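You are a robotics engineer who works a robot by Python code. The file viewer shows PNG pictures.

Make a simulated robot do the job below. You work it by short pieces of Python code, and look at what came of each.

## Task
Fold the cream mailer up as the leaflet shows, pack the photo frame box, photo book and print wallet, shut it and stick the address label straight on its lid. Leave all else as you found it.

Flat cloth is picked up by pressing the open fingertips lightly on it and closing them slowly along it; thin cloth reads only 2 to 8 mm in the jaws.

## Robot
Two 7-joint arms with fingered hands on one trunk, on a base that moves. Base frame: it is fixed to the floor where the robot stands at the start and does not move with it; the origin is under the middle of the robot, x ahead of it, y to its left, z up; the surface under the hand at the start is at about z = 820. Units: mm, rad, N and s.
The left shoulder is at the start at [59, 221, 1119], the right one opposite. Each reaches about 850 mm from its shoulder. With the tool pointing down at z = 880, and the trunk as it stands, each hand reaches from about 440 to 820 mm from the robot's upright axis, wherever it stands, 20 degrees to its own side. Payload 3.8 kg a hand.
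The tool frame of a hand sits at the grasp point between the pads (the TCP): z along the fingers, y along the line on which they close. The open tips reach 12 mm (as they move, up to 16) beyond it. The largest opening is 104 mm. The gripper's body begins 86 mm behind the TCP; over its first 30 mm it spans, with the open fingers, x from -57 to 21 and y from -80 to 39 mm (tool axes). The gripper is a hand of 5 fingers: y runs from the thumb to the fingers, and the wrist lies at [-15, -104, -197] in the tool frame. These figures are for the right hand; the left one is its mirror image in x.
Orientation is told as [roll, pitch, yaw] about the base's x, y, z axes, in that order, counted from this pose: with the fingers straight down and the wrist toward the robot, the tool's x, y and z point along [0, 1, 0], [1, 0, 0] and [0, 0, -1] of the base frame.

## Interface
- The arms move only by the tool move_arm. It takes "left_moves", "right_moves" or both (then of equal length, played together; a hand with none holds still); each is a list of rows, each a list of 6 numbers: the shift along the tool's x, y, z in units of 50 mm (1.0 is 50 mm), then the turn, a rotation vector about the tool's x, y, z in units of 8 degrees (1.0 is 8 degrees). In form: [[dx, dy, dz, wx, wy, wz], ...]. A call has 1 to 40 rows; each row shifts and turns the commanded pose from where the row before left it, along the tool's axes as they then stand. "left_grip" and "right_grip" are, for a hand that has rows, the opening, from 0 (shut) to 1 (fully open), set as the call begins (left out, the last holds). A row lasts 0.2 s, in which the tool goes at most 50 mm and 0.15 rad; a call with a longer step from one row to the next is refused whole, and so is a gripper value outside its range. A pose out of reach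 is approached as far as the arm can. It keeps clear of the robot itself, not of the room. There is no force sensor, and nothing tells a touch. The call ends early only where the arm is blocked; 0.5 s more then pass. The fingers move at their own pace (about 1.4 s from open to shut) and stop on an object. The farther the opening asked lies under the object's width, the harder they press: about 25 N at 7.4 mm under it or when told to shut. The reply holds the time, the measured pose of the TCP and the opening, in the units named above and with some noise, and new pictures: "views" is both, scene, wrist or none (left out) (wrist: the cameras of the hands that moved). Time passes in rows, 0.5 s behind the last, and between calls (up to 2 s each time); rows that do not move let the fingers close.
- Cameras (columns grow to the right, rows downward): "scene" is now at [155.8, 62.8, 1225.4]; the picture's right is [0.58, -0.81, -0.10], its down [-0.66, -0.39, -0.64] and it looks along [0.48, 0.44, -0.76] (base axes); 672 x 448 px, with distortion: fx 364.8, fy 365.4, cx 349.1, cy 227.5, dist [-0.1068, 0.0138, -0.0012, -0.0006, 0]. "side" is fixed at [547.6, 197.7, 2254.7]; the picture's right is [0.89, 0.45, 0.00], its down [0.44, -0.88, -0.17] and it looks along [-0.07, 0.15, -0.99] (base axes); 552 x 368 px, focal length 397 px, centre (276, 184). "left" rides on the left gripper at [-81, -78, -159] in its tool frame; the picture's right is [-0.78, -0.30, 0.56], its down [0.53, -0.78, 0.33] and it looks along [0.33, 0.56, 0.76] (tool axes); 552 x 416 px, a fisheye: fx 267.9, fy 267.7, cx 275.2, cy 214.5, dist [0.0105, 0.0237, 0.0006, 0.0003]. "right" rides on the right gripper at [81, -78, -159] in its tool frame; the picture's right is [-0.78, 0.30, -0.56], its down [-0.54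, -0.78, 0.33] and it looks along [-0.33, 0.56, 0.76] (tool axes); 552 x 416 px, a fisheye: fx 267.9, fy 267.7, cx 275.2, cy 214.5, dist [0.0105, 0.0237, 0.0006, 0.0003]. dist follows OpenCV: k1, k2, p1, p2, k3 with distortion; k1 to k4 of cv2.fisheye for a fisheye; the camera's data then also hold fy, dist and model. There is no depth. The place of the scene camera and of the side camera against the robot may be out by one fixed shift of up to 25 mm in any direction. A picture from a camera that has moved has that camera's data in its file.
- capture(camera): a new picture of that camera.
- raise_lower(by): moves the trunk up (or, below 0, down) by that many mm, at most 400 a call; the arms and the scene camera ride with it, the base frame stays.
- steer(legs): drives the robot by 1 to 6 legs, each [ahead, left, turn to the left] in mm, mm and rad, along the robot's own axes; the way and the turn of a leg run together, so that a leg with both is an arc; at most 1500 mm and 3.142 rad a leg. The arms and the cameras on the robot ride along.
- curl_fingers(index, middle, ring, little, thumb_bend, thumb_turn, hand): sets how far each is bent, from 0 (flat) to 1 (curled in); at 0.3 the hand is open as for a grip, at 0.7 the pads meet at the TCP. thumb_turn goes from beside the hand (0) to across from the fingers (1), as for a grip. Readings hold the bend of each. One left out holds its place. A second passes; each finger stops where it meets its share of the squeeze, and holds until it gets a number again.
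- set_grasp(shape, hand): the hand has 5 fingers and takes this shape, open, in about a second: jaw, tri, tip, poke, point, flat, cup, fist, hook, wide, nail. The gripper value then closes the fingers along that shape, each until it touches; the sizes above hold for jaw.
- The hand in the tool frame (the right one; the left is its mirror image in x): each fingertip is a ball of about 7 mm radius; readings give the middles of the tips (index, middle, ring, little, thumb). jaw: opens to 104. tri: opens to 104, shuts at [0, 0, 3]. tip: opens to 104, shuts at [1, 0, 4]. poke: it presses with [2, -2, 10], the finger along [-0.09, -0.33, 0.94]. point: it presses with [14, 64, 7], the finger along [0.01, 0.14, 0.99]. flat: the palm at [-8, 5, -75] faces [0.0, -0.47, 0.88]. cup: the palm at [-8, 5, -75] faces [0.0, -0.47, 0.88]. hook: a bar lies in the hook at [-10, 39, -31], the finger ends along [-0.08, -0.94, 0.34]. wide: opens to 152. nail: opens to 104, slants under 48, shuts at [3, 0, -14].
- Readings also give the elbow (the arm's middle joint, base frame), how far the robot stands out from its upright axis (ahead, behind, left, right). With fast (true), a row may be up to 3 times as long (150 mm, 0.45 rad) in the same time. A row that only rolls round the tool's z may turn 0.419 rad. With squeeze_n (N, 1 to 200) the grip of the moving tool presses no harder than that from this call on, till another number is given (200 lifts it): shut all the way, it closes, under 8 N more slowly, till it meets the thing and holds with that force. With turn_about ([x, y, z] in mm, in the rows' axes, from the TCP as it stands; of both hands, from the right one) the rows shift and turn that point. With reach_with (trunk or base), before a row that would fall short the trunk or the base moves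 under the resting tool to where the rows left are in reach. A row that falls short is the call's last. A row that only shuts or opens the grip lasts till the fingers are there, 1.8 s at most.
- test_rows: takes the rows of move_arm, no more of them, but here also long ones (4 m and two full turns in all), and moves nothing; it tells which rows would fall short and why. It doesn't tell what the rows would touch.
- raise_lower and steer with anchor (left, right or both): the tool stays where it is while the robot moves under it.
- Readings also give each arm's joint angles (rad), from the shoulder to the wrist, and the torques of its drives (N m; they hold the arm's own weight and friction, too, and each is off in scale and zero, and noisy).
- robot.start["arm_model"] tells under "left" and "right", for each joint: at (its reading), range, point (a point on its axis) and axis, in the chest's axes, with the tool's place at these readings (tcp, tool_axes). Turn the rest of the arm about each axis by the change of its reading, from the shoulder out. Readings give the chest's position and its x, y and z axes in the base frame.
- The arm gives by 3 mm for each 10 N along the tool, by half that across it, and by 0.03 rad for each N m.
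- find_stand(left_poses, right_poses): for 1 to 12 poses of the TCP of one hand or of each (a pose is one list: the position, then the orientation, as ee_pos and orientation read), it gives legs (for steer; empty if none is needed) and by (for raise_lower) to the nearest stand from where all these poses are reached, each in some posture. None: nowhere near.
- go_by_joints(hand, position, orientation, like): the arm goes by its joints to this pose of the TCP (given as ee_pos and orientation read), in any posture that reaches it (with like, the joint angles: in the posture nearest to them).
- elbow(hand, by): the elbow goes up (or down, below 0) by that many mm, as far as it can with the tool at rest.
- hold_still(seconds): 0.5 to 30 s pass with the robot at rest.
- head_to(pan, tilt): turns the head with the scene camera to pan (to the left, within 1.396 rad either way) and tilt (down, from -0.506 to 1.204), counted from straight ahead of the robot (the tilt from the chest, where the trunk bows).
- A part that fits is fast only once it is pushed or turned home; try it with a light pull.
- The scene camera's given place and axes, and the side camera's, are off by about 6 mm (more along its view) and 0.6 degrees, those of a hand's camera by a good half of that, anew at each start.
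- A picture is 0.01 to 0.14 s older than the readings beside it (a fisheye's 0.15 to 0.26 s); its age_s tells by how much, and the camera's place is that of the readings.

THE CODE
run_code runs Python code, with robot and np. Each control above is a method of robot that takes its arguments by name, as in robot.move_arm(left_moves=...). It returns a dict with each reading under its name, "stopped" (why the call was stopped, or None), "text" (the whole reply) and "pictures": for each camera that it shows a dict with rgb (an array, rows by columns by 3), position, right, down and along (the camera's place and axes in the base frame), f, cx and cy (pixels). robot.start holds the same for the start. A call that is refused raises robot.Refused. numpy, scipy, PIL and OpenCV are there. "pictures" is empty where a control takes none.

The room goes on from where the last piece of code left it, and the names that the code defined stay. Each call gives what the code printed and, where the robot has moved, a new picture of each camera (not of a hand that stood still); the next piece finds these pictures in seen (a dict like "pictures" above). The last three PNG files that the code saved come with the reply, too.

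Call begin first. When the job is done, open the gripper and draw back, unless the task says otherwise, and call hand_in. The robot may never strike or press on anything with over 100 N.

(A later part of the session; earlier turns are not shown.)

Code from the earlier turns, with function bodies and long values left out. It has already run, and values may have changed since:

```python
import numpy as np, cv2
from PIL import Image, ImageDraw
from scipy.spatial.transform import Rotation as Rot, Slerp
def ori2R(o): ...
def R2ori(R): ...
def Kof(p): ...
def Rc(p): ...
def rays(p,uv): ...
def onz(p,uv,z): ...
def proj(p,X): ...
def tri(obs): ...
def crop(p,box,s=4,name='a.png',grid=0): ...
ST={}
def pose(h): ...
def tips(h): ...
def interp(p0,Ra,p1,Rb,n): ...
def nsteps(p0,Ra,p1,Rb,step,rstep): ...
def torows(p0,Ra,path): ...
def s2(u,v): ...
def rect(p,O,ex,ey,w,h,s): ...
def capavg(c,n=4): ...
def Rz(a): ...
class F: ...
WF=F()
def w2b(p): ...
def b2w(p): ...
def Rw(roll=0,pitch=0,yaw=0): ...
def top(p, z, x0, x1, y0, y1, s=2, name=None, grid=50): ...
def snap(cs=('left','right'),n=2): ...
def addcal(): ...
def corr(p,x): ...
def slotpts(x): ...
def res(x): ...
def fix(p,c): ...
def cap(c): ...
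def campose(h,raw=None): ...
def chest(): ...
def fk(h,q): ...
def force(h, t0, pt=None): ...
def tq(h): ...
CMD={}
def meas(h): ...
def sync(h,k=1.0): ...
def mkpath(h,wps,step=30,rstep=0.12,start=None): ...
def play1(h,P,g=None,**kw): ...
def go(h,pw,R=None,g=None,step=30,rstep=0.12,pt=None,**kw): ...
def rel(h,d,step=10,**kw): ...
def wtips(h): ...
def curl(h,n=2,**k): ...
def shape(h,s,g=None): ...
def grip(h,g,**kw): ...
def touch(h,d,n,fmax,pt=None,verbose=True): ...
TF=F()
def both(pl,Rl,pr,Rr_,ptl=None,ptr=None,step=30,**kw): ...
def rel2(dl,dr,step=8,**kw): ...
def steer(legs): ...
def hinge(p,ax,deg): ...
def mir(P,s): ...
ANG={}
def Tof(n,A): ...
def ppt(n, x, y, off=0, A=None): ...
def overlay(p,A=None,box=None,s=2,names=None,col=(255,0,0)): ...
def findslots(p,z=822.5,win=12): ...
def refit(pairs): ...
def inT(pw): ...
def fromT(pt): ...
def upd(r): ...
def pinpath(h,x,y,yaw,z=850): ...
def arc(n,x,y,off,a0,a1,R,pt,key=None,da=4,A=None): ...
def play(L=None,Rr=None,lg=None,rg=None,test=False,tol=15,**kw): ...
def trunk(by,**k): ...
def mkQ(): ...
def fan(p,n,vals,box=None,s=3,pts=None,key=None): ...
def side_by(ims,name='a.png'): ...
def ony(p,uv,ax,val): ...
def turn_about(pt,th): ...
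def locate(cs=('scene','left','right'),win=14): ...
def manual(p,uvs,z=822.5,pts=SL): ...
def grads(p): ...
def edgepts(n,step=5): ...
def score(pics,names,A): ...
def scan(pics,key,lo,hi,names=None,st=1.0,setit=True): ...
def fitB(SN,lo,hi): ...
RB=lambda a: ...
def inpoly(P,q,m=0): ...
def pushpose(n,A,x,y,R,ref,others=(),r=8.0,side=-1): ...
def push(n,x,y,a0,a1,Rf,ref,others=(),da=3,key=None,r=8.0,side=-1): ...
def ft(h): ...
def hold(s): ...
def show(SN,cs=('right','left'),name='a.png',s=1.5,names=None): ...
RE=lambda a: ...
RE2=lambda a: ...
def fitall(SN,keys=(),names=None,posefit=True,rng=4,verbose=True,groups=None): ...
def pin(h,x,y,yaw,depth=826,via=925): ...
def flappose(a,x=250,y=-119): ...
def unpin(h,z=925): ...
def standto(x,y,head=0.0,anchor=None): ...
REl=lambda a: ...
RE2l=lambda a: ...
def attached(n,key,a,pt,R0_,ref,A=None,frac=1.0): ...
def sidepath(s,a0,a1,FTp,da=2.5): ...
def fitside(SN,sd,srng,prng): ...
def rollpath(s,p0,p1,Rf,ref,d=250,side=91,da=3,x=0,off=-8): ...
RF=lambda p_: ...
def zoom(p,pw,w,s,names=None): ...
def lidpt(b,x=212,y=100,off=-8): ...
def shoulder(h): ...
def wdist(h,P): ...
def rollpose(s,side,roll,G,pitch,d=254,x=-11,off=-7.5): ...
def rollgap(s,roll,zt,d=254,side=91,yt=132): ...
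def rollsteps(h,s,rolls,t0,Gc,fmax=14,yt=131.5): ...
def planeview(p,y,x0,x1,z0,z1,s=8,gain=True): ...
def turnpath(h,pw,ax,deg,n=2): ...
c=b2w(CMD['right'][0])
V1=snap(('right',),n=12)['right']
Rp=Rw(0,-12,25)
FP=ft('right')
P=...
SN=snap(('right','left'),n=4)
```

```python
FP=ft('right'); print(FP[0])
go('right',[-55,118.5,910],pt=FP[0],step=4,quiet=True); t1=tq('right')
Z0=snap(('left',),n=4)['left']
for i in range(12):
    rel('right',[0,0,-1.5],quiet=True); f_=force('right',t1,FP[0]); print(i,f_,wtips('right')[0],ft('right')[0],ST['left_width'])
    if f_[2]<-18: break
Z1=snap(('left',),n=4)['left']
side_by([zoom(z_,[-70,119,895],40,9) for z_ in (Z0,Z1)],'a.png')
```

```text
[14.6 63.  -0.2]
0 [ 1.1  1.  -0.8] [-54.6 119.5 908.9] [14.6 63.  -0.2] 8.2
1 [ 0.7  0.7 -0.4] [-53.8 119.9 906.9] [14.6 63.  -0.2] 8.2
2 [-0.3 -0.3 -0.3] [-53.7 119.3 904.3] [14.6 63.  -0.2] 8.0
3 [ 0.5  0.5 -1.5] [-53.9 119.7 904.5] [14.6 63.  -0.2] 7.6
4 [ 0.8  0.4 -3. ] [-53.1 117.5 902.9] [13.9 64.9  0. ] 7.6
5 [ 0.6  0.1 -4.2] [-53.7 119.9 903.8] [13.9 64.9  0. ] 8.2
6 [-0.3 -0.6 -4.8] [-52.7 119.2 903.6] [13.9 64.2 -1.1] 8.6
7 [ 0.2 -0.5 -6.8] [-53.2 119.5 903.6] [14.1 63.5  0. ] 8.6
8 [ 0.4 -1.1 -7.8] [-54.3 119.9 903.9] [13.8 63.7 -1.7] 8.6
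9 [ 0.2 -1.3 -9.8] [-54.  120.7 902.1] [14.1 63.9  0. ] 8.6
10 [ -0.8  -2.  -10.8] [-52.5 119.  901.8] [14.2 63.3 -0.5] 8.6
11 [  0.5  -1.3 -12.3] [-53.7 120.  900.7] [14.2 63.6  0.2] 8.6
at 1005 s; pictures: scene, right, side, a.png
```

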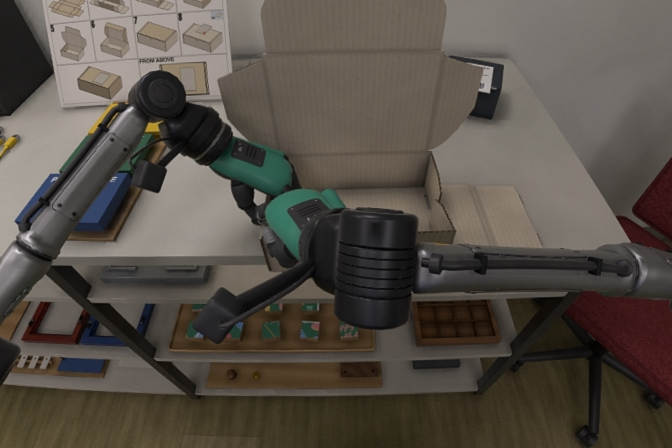

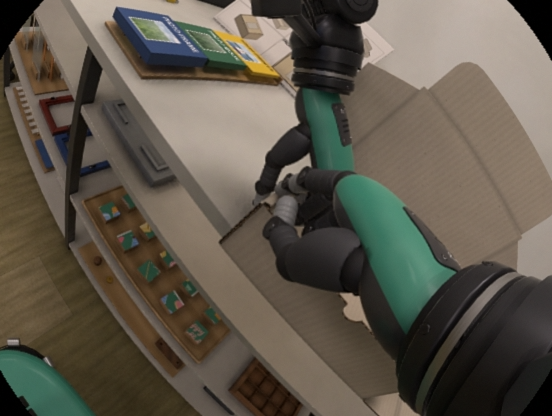

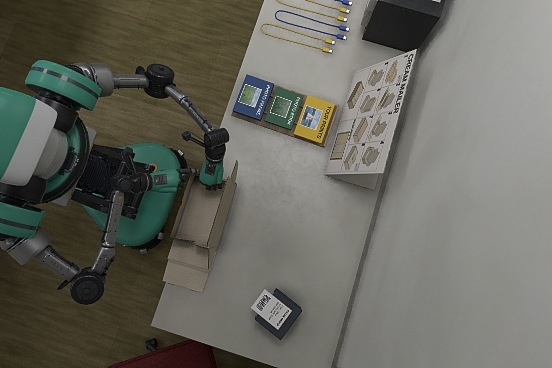

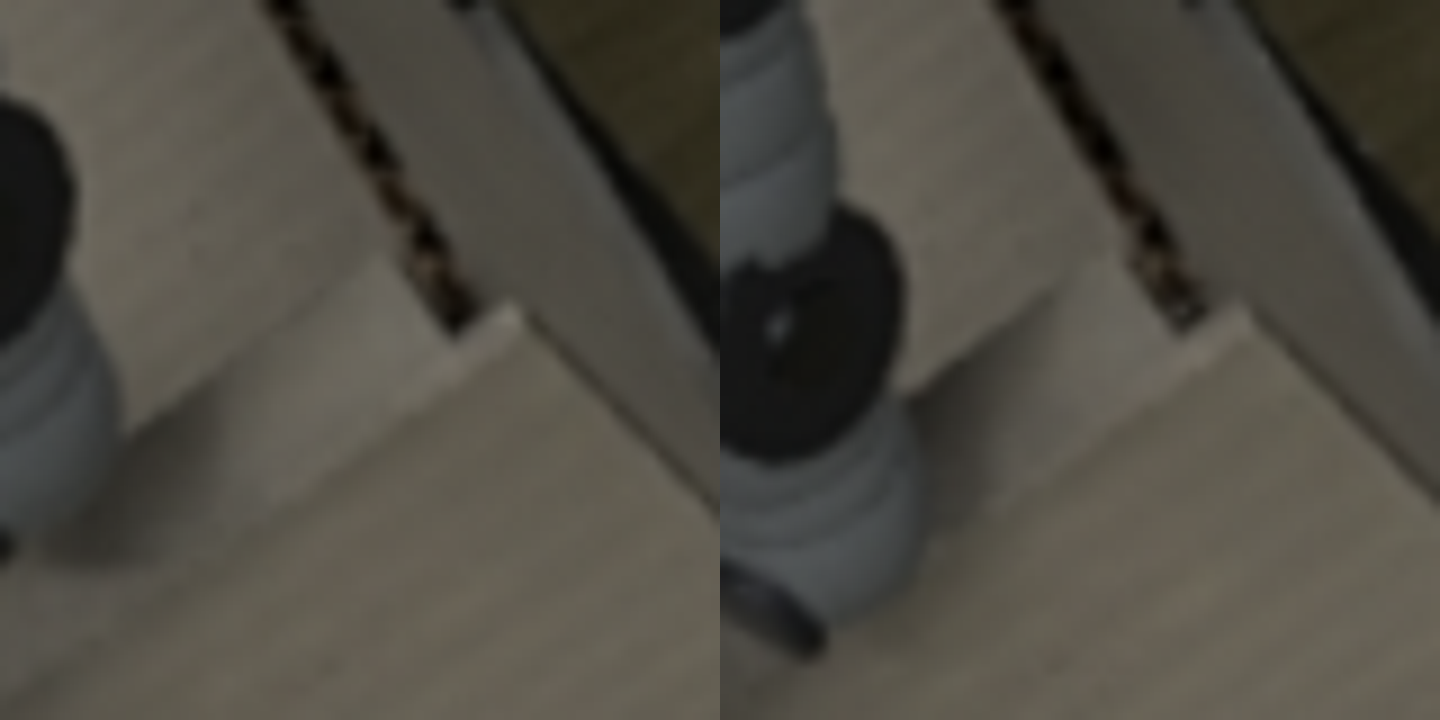

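```python
def rimpic(): return zoom(snap(('left',),n=4)['left'],[-70,119,895],30,9)
grip('left',0.0,squeeze_n=4); hold(1.5); ims=[rimpic()]
print((pose('right')[0]-CMD['right'][0])@Rz(WF.a),Rot.from_matrix(pose('right')[1]@CMD['right'][1].T).as_rotvec()@Rz(WF.a)*57.3)
for i in range(10):
    rel('right',[0,0,-2],quiet=True); f_=force('right',t1,FP[0]); print(i,f_,wtips('right')[0],ft('right')[0],ST['left_width'])
    if i==3: ims.append(rimpic())
    if f_[2]<-27 or abs(wtips('right')[0][1]-119)>4: break
hold(2); ims.append(rimpic()); side_by(ims,'a.png')
print(force('right',t1,FP[0]),wtips('right')[0])
```

```text
[1.9 2.2 7.1] [ 1.2 -1.6  0.6]
0 [ -1.1  -2.1 -13.8] [-53.  120.6 900.2] [14.  62.7 -0.3] 7.9
1 [  0.2  -2.  -15.7] [-53.1 120.  901. ] [13.4 63.2 -0.3] 7.9
2 [  1.2  -0.6 -17.9] [-52.9 121.3 900.4] [14.  65.2 -0.2] 7.9
3 [  0.9  -1.2 -18.6] [-52.6 121.2 897.9] [13.5 64.8 -0.3] 7.9
4 [  0.2  -1.1 -21.8] [-53.5 120.7 898.1] [13.8 63.8 -0.4] 8.3
clock: 1011.8
left_ee_pos: [220.0, 317.5, 844.2]
left_orientation: [0.0, 0.008, -1.418]
left_width: 8.3
left_shape: jaw
left_bend: [0.67, 0.67, 0.68, 0.68, 0.67, 1.0]
left_fingertips: [[-6.2, 11.0, 4.0], [11.9, 10.7, 2.6], [27.0, 11.4, 0.0], [43.2, 13.0, -12.9], [-0.7, -9.9, 2.9]]
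left_joint angles:
Traceback (most recent call last):
  File "code109", line 5, in <module>
    rel('right',[0,0,-2],quiet=True); f_=force('right',t1,FP[0]); print(i,f_,wtips('right')[0],ft('right')[0],ST['left_width'])
    ~~~^^^^^^^^^^^^^^^^^^^^^^^^^^^^^
RuntimeError: far from the aim: ['right']
at 1012 s; pictures: scene, right, side
```

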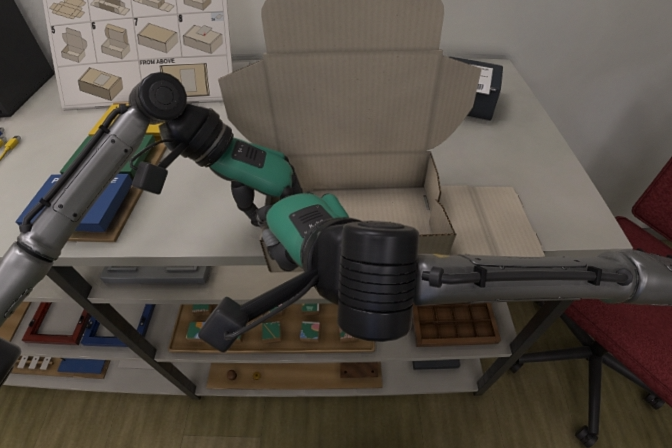

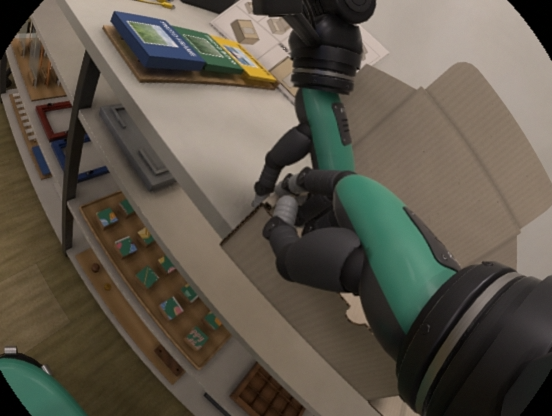

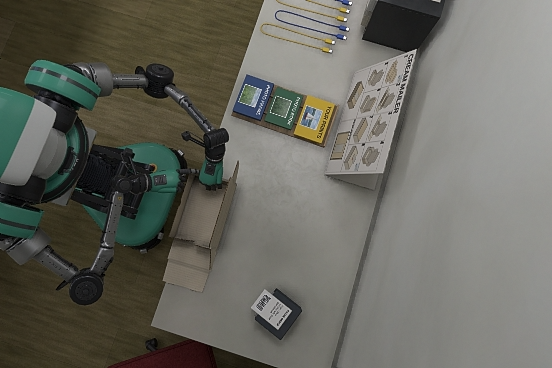

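```python
CMD['right']=(w2b([-55,118.5,880])-Rp@FP[0],Rp)
hold(1); print(force('right',t1,FP[0]),wtips('right')[0],(pose('right')[0]-CMD['right'][0])@Rz(WF.a))
ims.append(rimpic()); ims=[zoom(Z0,[-70,119,895],30,9)]+ims
W_=Image.new('RGB',(1080,1080))
for i,im in enumerate(ims): W_.paste(im,((i%2)*540,(i//2)*540))
W_.save('a.png')
```

```text
[ -0.3  -1.6 -26.3] [-54.6 122.  901.6] [ 1.   4.5 16. ]
at 1013 s; pictures: scene, right, side, a.png
```

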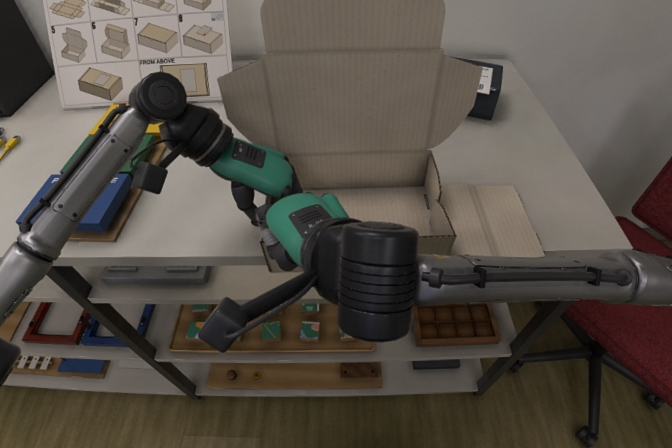

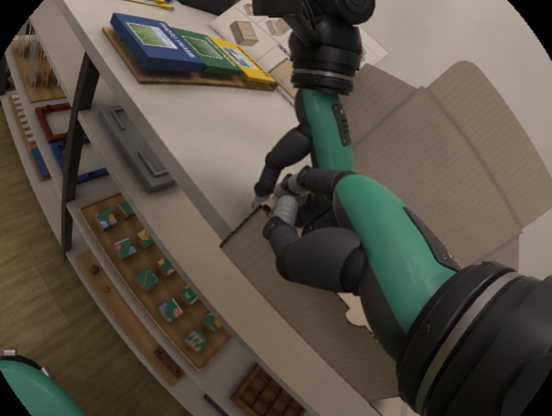

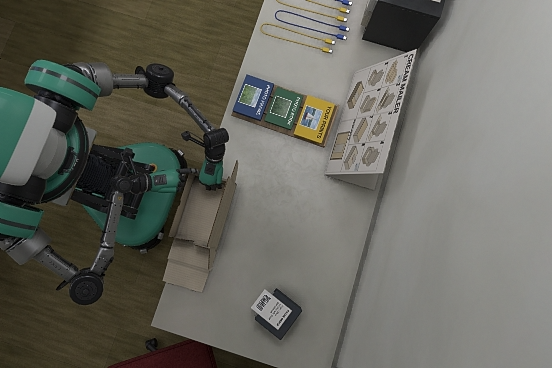

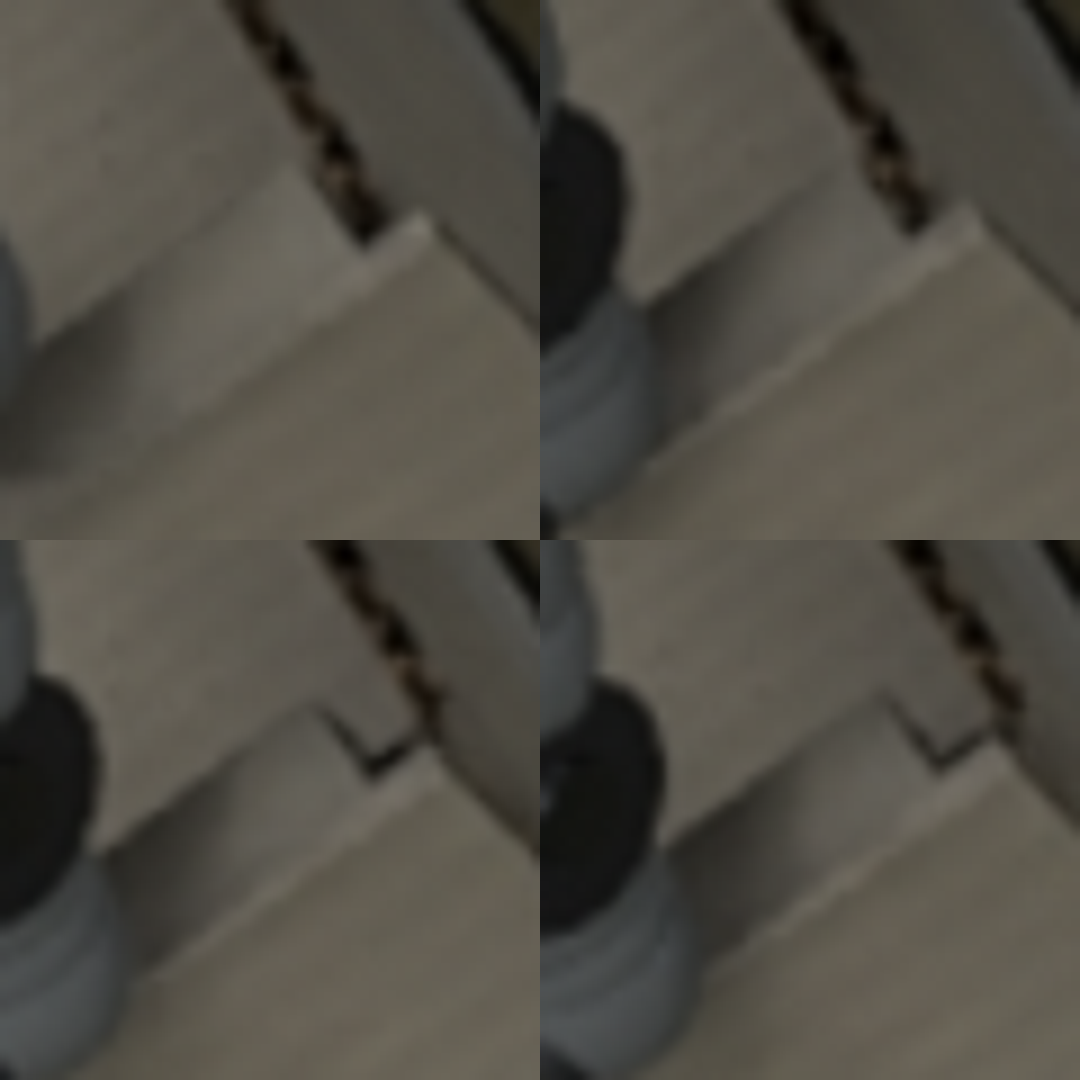

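```python
hold(15)
grip('left',0.25,squeeze_n=200); hold(2); print(ST['left_width'],wtips('left')[[1,4]])
ims=[rimpic()]
go('right',[-55,118.5,902],pt=FP[0],step=4,quiet=True); go('right',[-62,112,930],pt=FP[0],step=8,quiet=True,free=True)
ims.append(rimpic()); side_by(ims,'b.png')
play(Rr=mkpath('right',[(w2b([-70,-20,950]),Rw(0,0,45)),(w2b([-20,-60,930]),Rw(0,0,80))]),free=True)
SN=snap(('right','left'),n=8)
planeview(SN['right'],115.5,-95,95,805,910,8).save('a.png')
```

```text
26.1 [[ -4.  101.6 839.9]
 [-13.  141.3 840.2]]
right [-18.4 -58.8 929.3] err [ 1.6  1.2 -0.7] rot 0.008 w 95.6 t 1038.9
at 1039 s; pictures: scene, right, left, side, b.png, a.png
```

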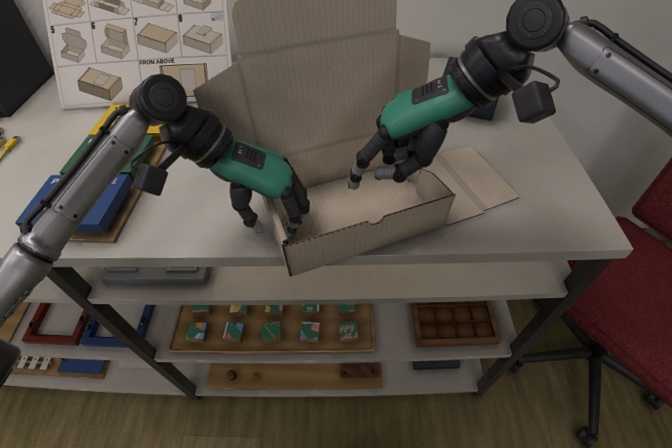

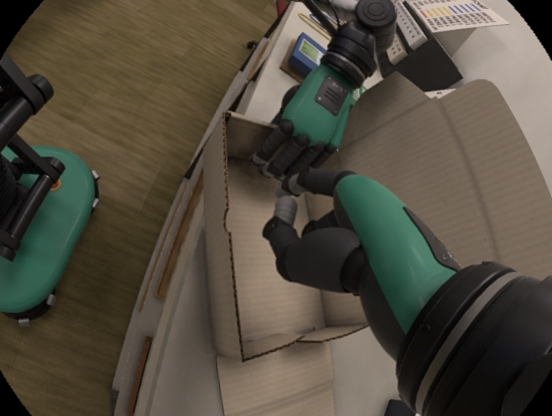

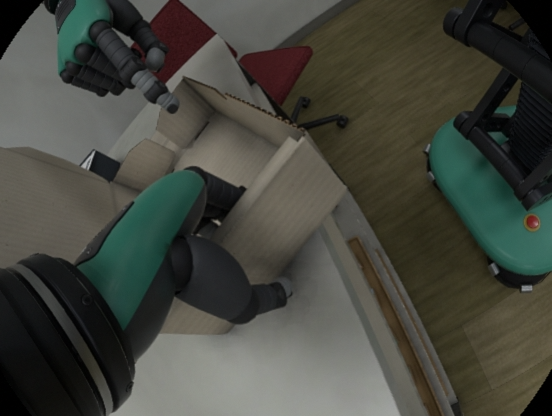

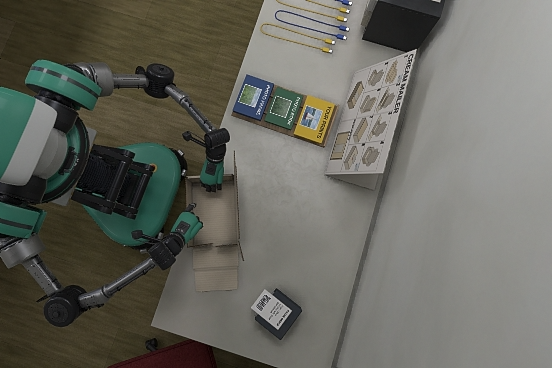

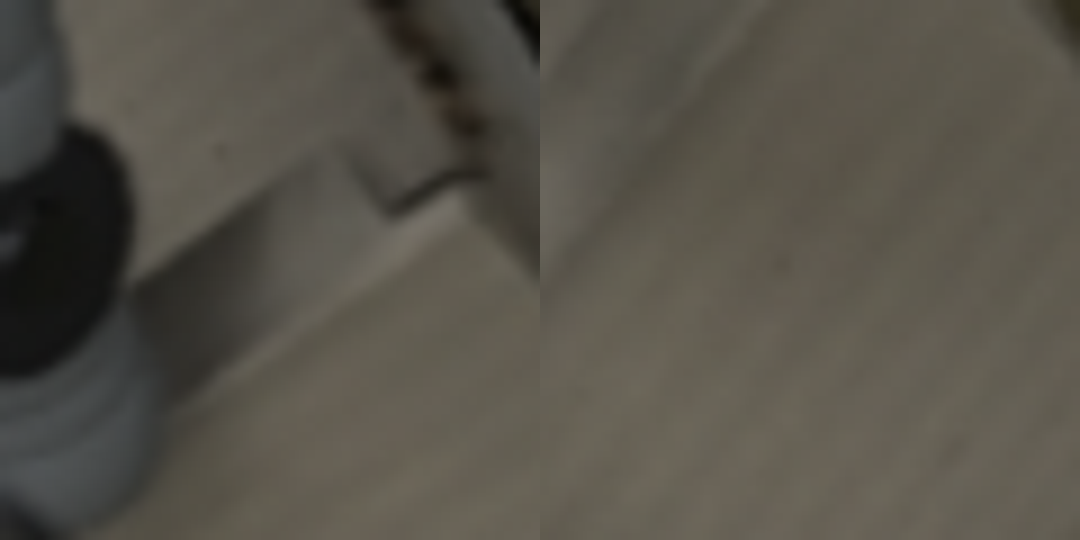

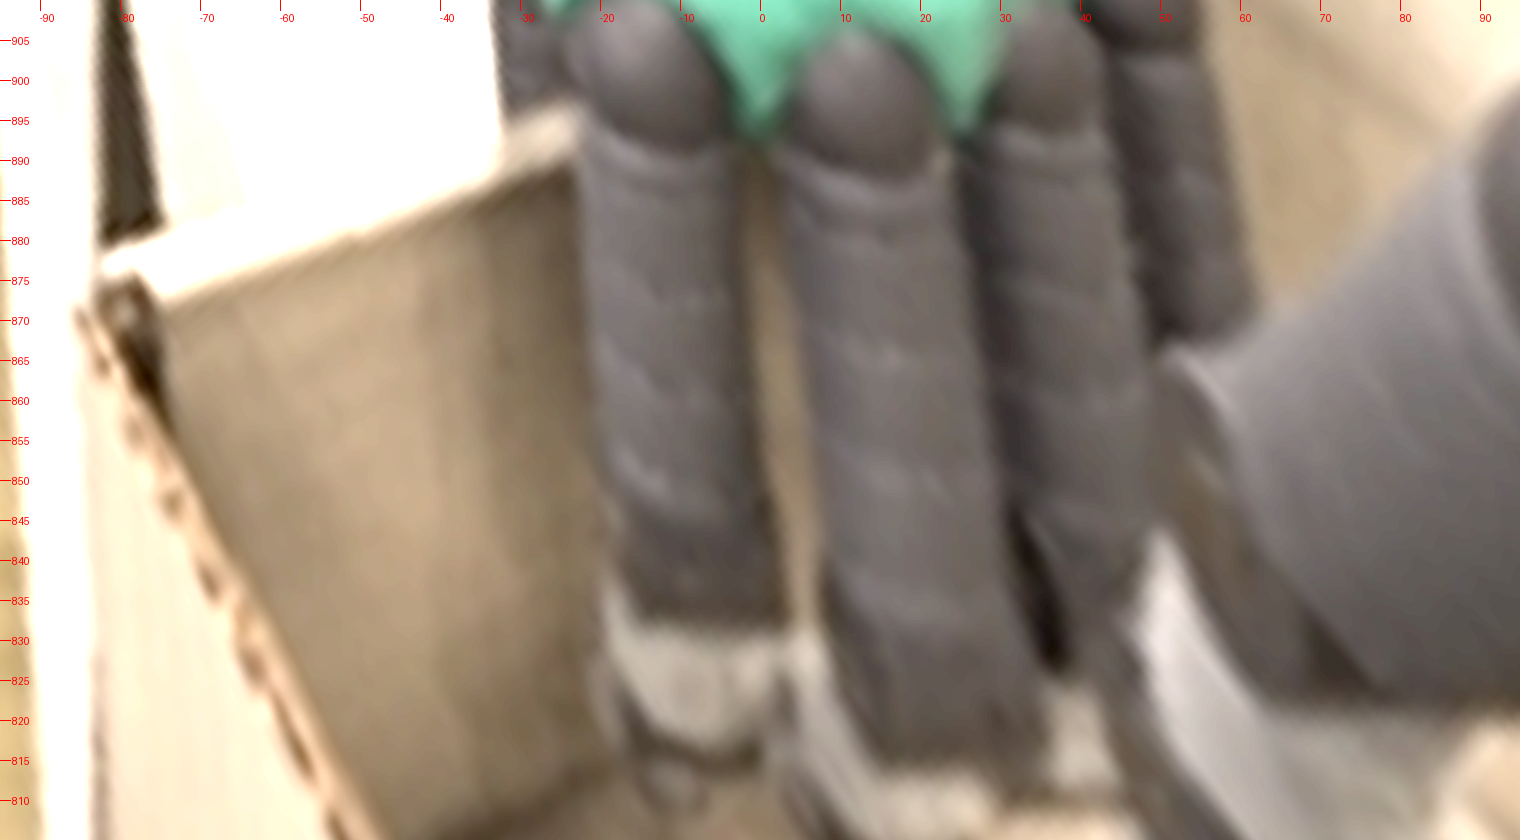

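```python
grip('left',0.42); hold(1.5); sync('left')
c=b2w(CMD['left'][0]); go('left',[c[0]-3,c[1]-4,880],step=8,quiet=True); go('left',[c[0]-25,c[1]-8,940],step=15,free=True)
shape('right','jaw',0.6); hold(1)
SN=snap(('right','left','scene'),n=4)
q=SN['scene']; pts=onz(q,[(290,276),(444,224),(519,197),(469,147)],821.5); print(b2w(pts))
crop(q,(180,0,560,300),3,'a.png',grid=20)
```

```text
left [-38.9 112.2 939.8] err [-0.1 -0.  -0.2] rot 0.001 w 44.4 t 1045.0
[[ -85.5   94.3  821.5]
 [  -0.9 -135.6  821.5]
 [  53.1 -275.9  821.5]
 [ 187.8 -224.5  821.5]]
at 1049 s; pictures: scene, right, left, side, a.png
```

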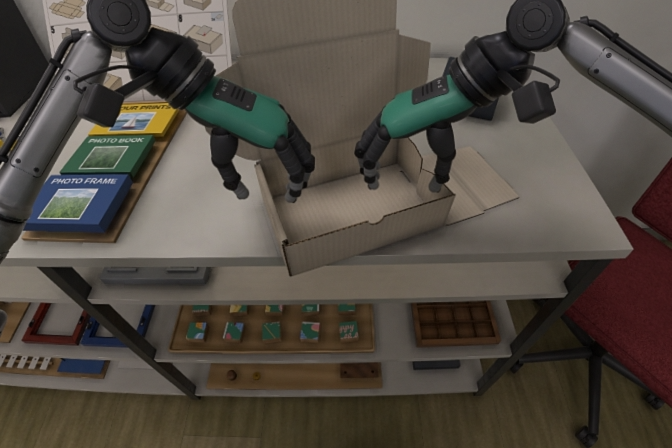

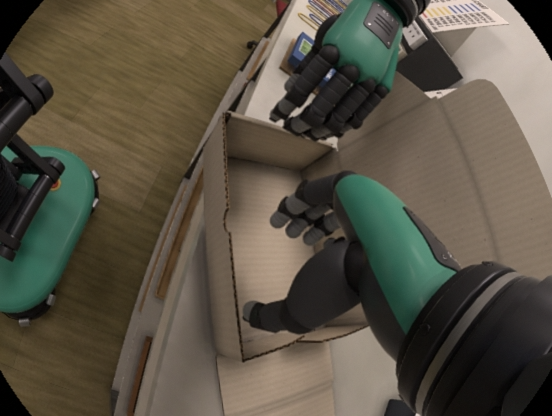

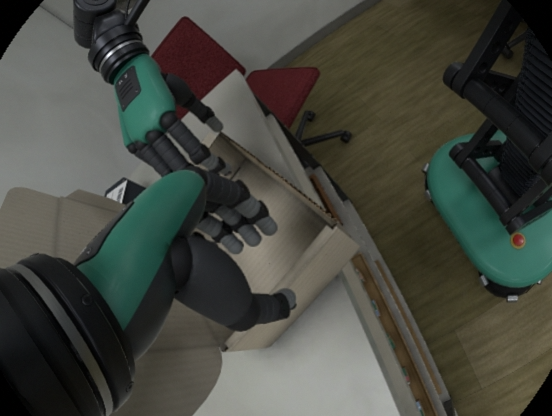

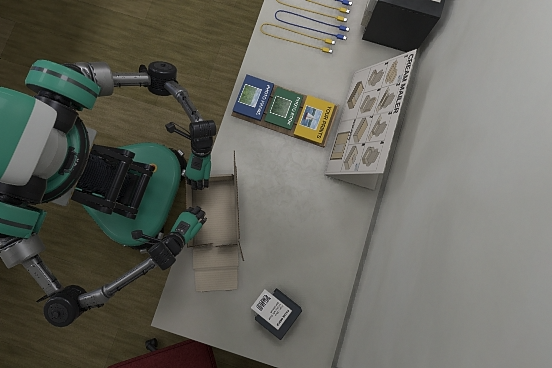

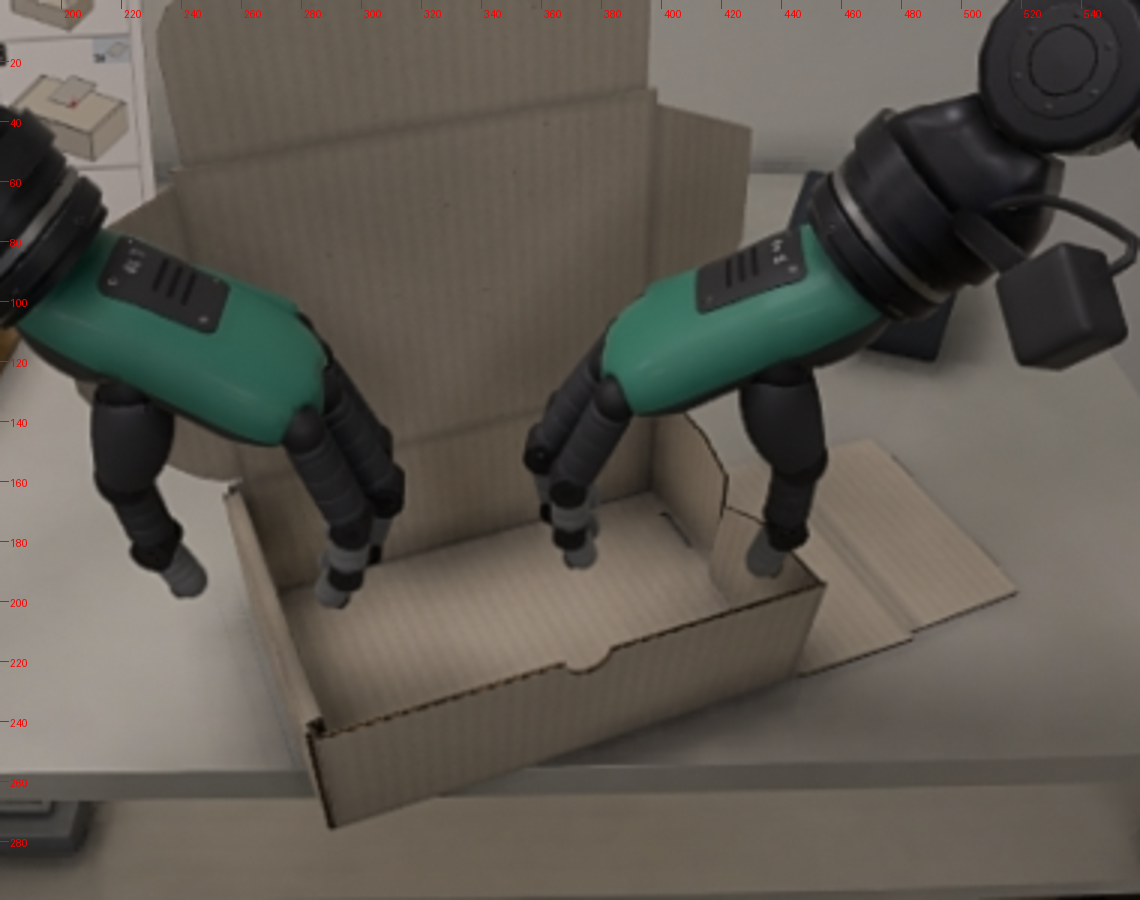

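```python
refit([((-78.5,122),pts_[:2]) for pts_ in [b2w(pts)[0]]]+[((-78.5,-122),b2w(pts)[1][:2]),((-73.5,-273),b2w(pts)[2][:2]),((73.5,-273),b2w(pts)[3][:2])])
ANG.update(SL=90,rL=90,IL=90,F=86,B=86,eFL=90,eBL=90)
NM=['base','F','B','lid','T','dL','dR','eFR','eBR','SR','IR','SL','IL']
fitall(SN,['F','B','lid','T','eFR','eBR','SL'],names=NM,posefit=True,rng=6)
fitall(SN,['F','B','lid','T','eFR','eBR','SL','dL','dR'],names=NM,posefit=True,rng=4)
side_by([overlay(SN[c],s=1.5) for c in ('left','right')],'a.png')
planeview(capavg('right',8),115.5,-95,95,805,910,8).save('b.png')
```

```text
shift [29.4  6.3] turn 0.3449 res 3.1 4
fit 1.07->1.26 d [ 1.  -1.5] -0.004 {'F': 84.2, 'B': 81.2, 'lid': 3.0, 'T': 2.2, 'eFR': 96.2, 'eBR': 86.0, 'SL': 89.2} T [-105.   -45.1] 0.362
fit 1.26->1.26 d [0. 0.] 0.000 {'F': 84.2, 'B': 81.2, 'lid': 2.8, 'T': 2.8, 'eFR': 96.2, 'eBR': 86.0, 'SL': 89.2, 'dL': -1.8, 'dR': -10.8} T [-105.   -45.1] 0.362
at 1049 s; pictures: a.png, b.png
```

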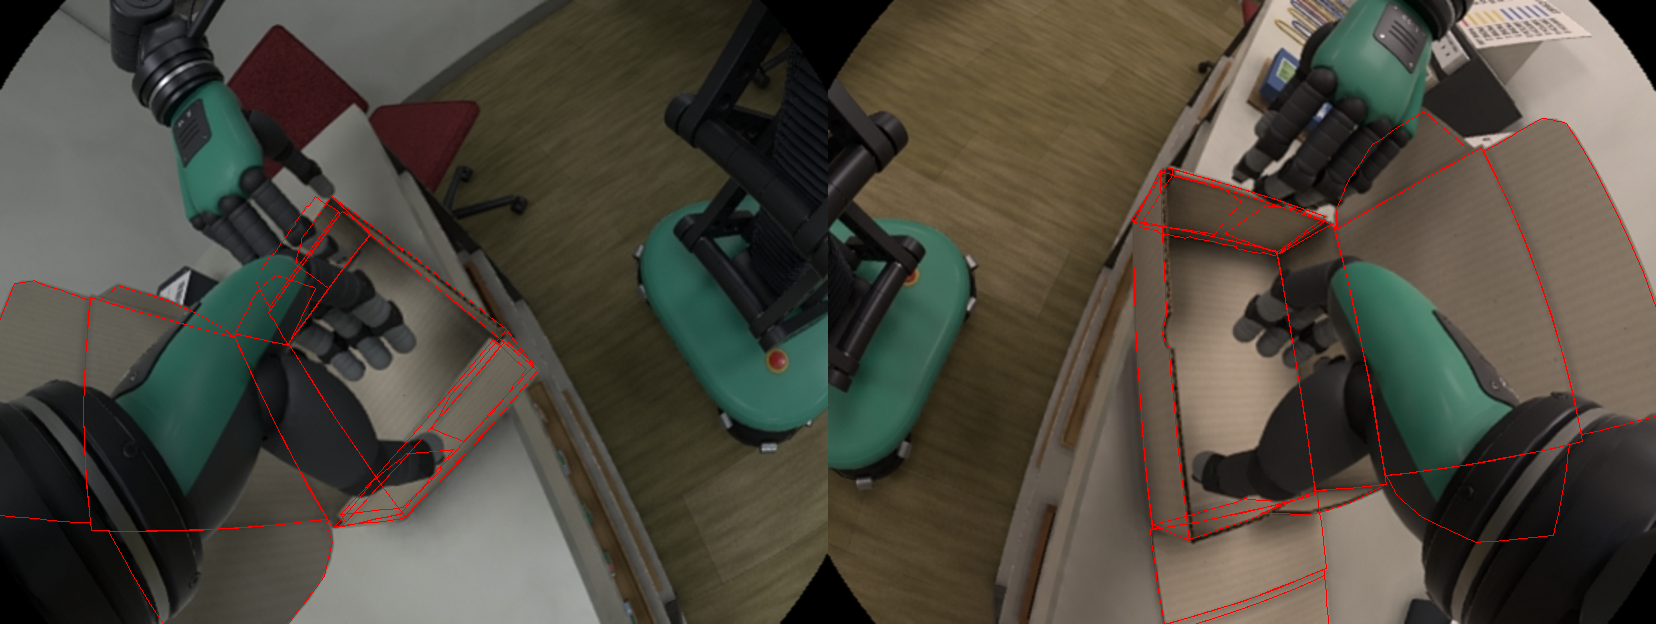

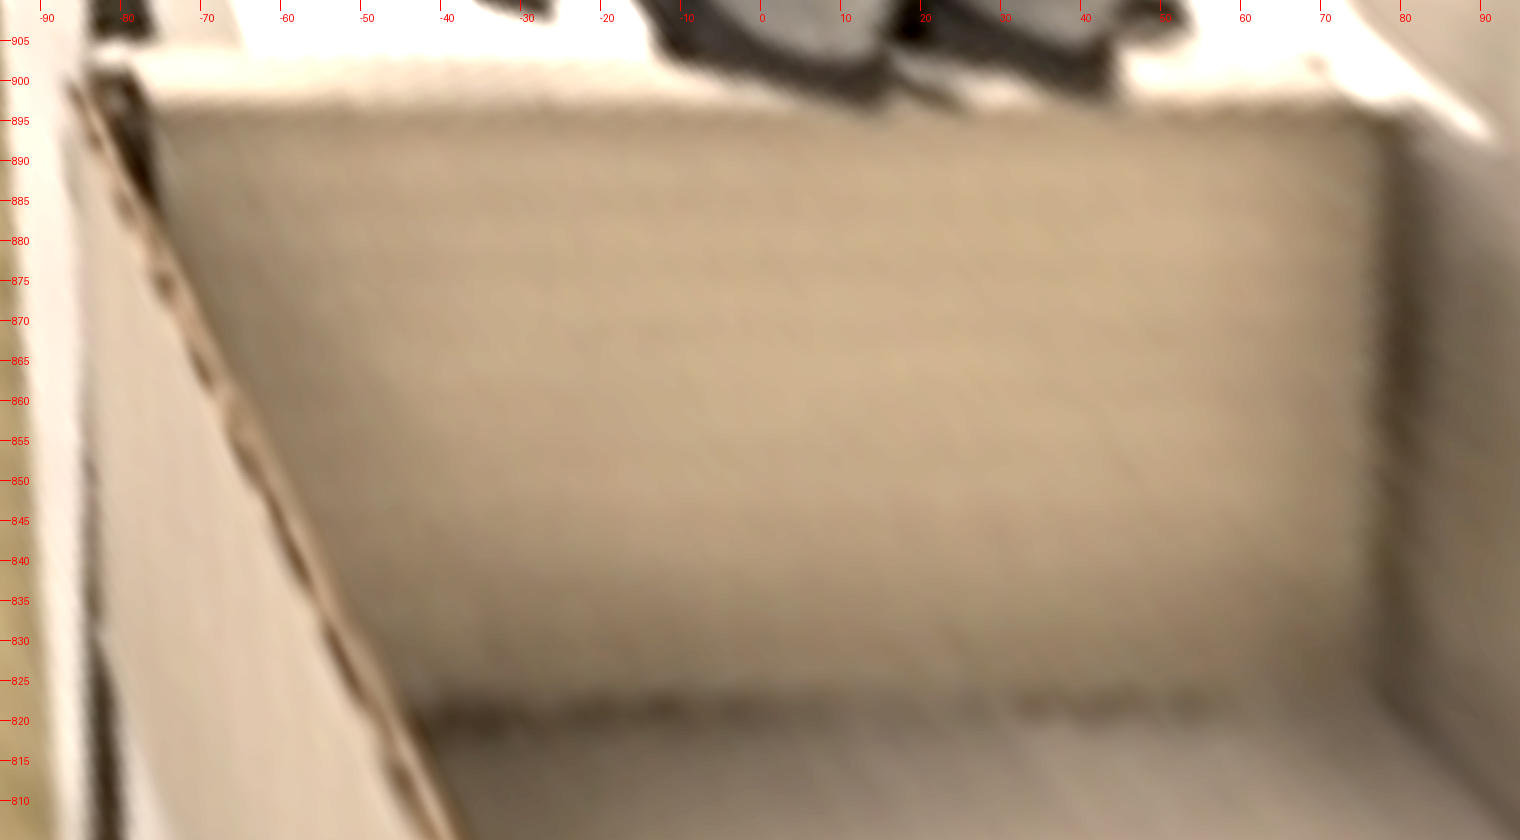

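```python
def movebox(h,Tpos,ang,n=None,step=6,lift=0):
    # carries the hand rigidly with the box to the given table place
    o1=TF.o+Rz(TF.a)@[Tpos[0],Tpos[1],0]; o1[2]=WF.o[2]; a1=TF.a+ang; o0,a0=WF.o.copy(),WF.a; out={}
    n=n or int(max(2,np.linalg.norm(o1-o0)/step,abs(a1-a0)/0.03))
    for hh in ([h] if isinstance(h,str) else h):
        p,R=CMD[hh]; pl=Rz(a0).T@(p-o0); Rl=Rz(a0).T@R
        out[hh]=[(o0+(o1-o0)*i/n+Rz(a0+(a1-a0)*i/n)@pl,Rz(a0+(a1-a0)*i/n)@Rl) for i in range(1,n+1)]
    play(L=out.get('left'),Rr=out.get('right')); WF.o=o1; WF.a=a1
rel('right',[-35,-30,25],step=20,quiet=True,free=True)
play(L=mkpath('left',[(w2b([-15,119.5,935]),Rw(0,0,-90),15),(w2b([-15,119.5,860]),None,12)]),free=True)
grip('left',0.0,squeeze_n=20); hold(1); print(ST['left_width'])
movebox('left',(-143,-50),-0.03); hold(0.5)
SN=snap(('right','left','scene'),n=3)
fitall(SN,['F','B','lid'],names=NM,posefit=True,rng=10)
side_by([overlay(SN[c],s=1.5) for c in ('left','right')],'a.png')
```

```text
left [-15.4 121.  860.1] err [-0.4  1.5  0.1] rot 0.004 w 44.4 t 1053.2
3.2
left [ -5.4 124.9 861.5] err [-0.1 -0.5  1.5] rot 0.004 w 2.5 t 1059.2
fit 0.47->0.79 d [13.2  4.2] 0.100 {'F': 84.5, 'B': 81.0, 'lid': 5.2} T [-129.6  -46.1] 0.070
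at 1060 s; pictures: scene, right, left, side, a.png
```

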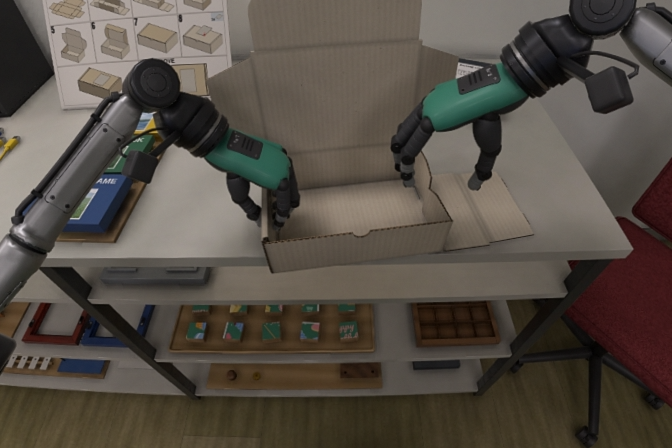

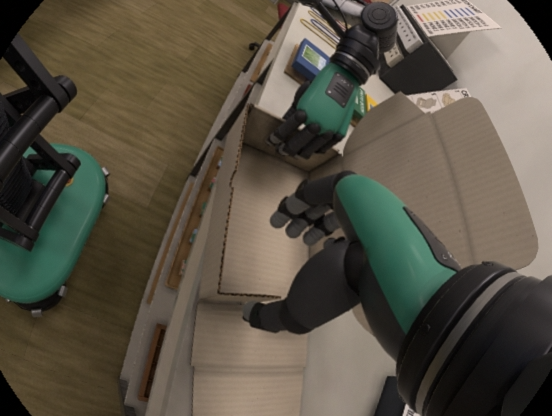

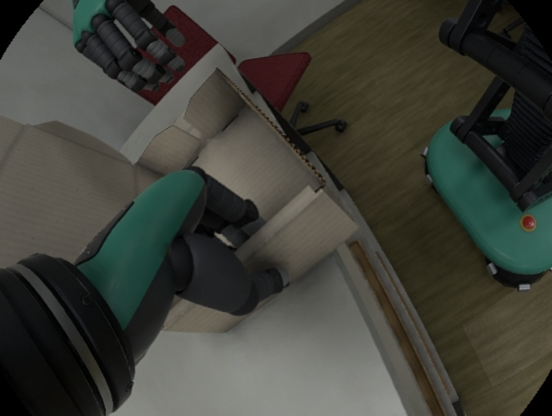

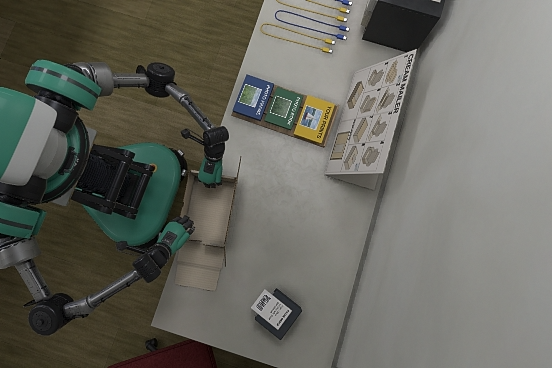

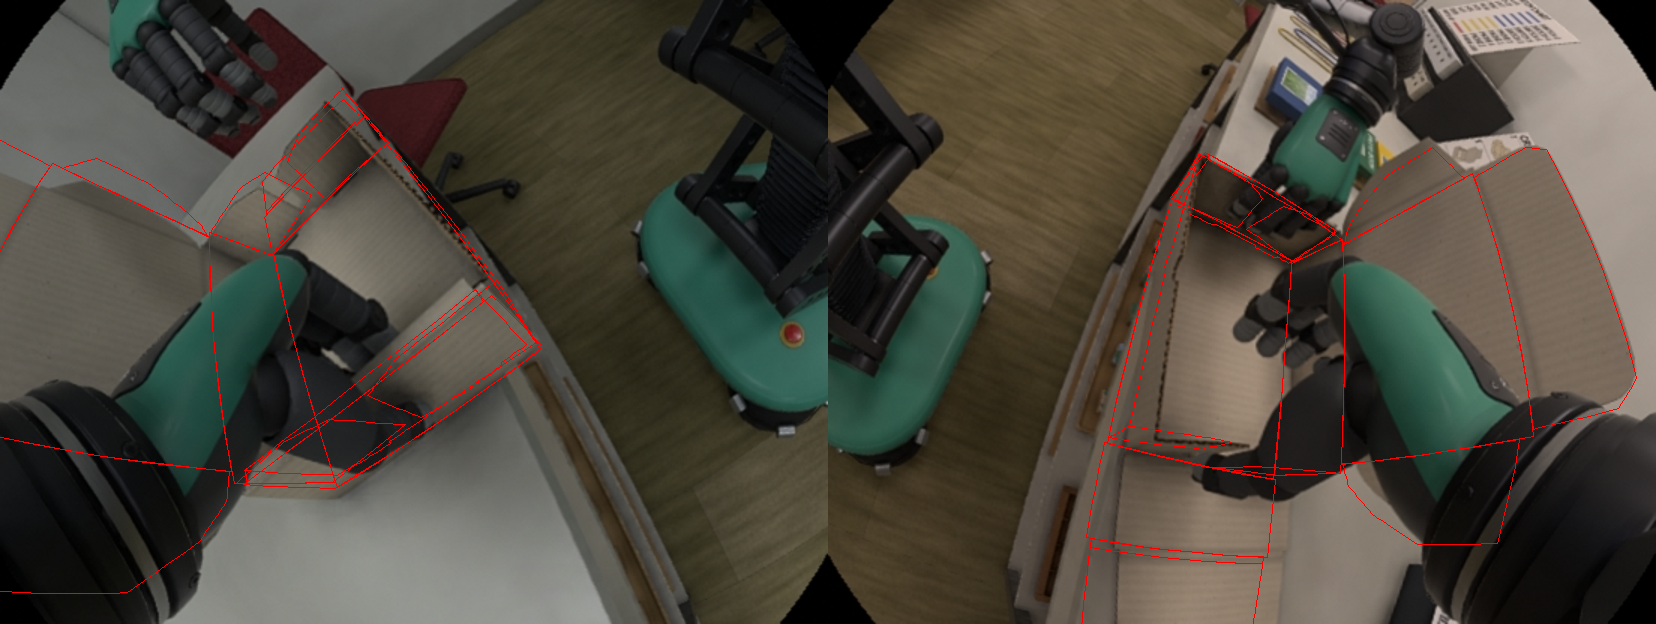

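```python
def fitrot(SN,pivot,lo,hi,names=None):
    o0,a0=WF.o.copy(),WF.a; c=w2b([pivot[0],pivot[1],0]); best=None; pics=list(SN.values())
    for d in np.arange(lo,hi,0.008):
        WF.o=c+Rz(d)@(o0-c); WF.a=a0+d; sc=score(pics,names or NM,ANG)
        if best is None or sc>best[0]: best=(sc,d)
    d=best[1]; WF.o=c+Rz(d)@(o0-c); WF.a=a0+d; print('rot',np.round(best,3).tolist())
ANG['lid']=2.8
fitrot(SN,(-10,120),-0.05,0.15)
fitall(SN,['F','B','lid'],names=NM,posefit=True,rng=4)
print(ft('left'),wtips('left'))
side_by([overlay(SN[c],s=1.5) for c in ('left','right')],'a.png')
planeview(capavg('right',8),115.5,-95,95,805,910,8).save('b.png')
```

```text
rot [1.125, 0.062]
fit 1.12->1.19 d [0. 1.] 0.005 {'F': 84.0, 'B': 82.0, 'lid': 2.3} T [-122.4  -43.8] 0.137
[[ -7.5   6.8   4.2]
 [ 11.2   4.7   3.7]
 [ 27.3   1.9  -0.9]
 [ 41.8   2.1 -11.3]
 [ -0.8 -12.8   3.1]] [[-24.9 111.4 857.3]
 [ -6.1 110.4 857.8]
 [ 10.3 110.4 862.4]
 [ 24.5 107.8 872.7]
 [-15.  129.6 858.5]]
at 1060 s; pictures: a.png, b.png
```

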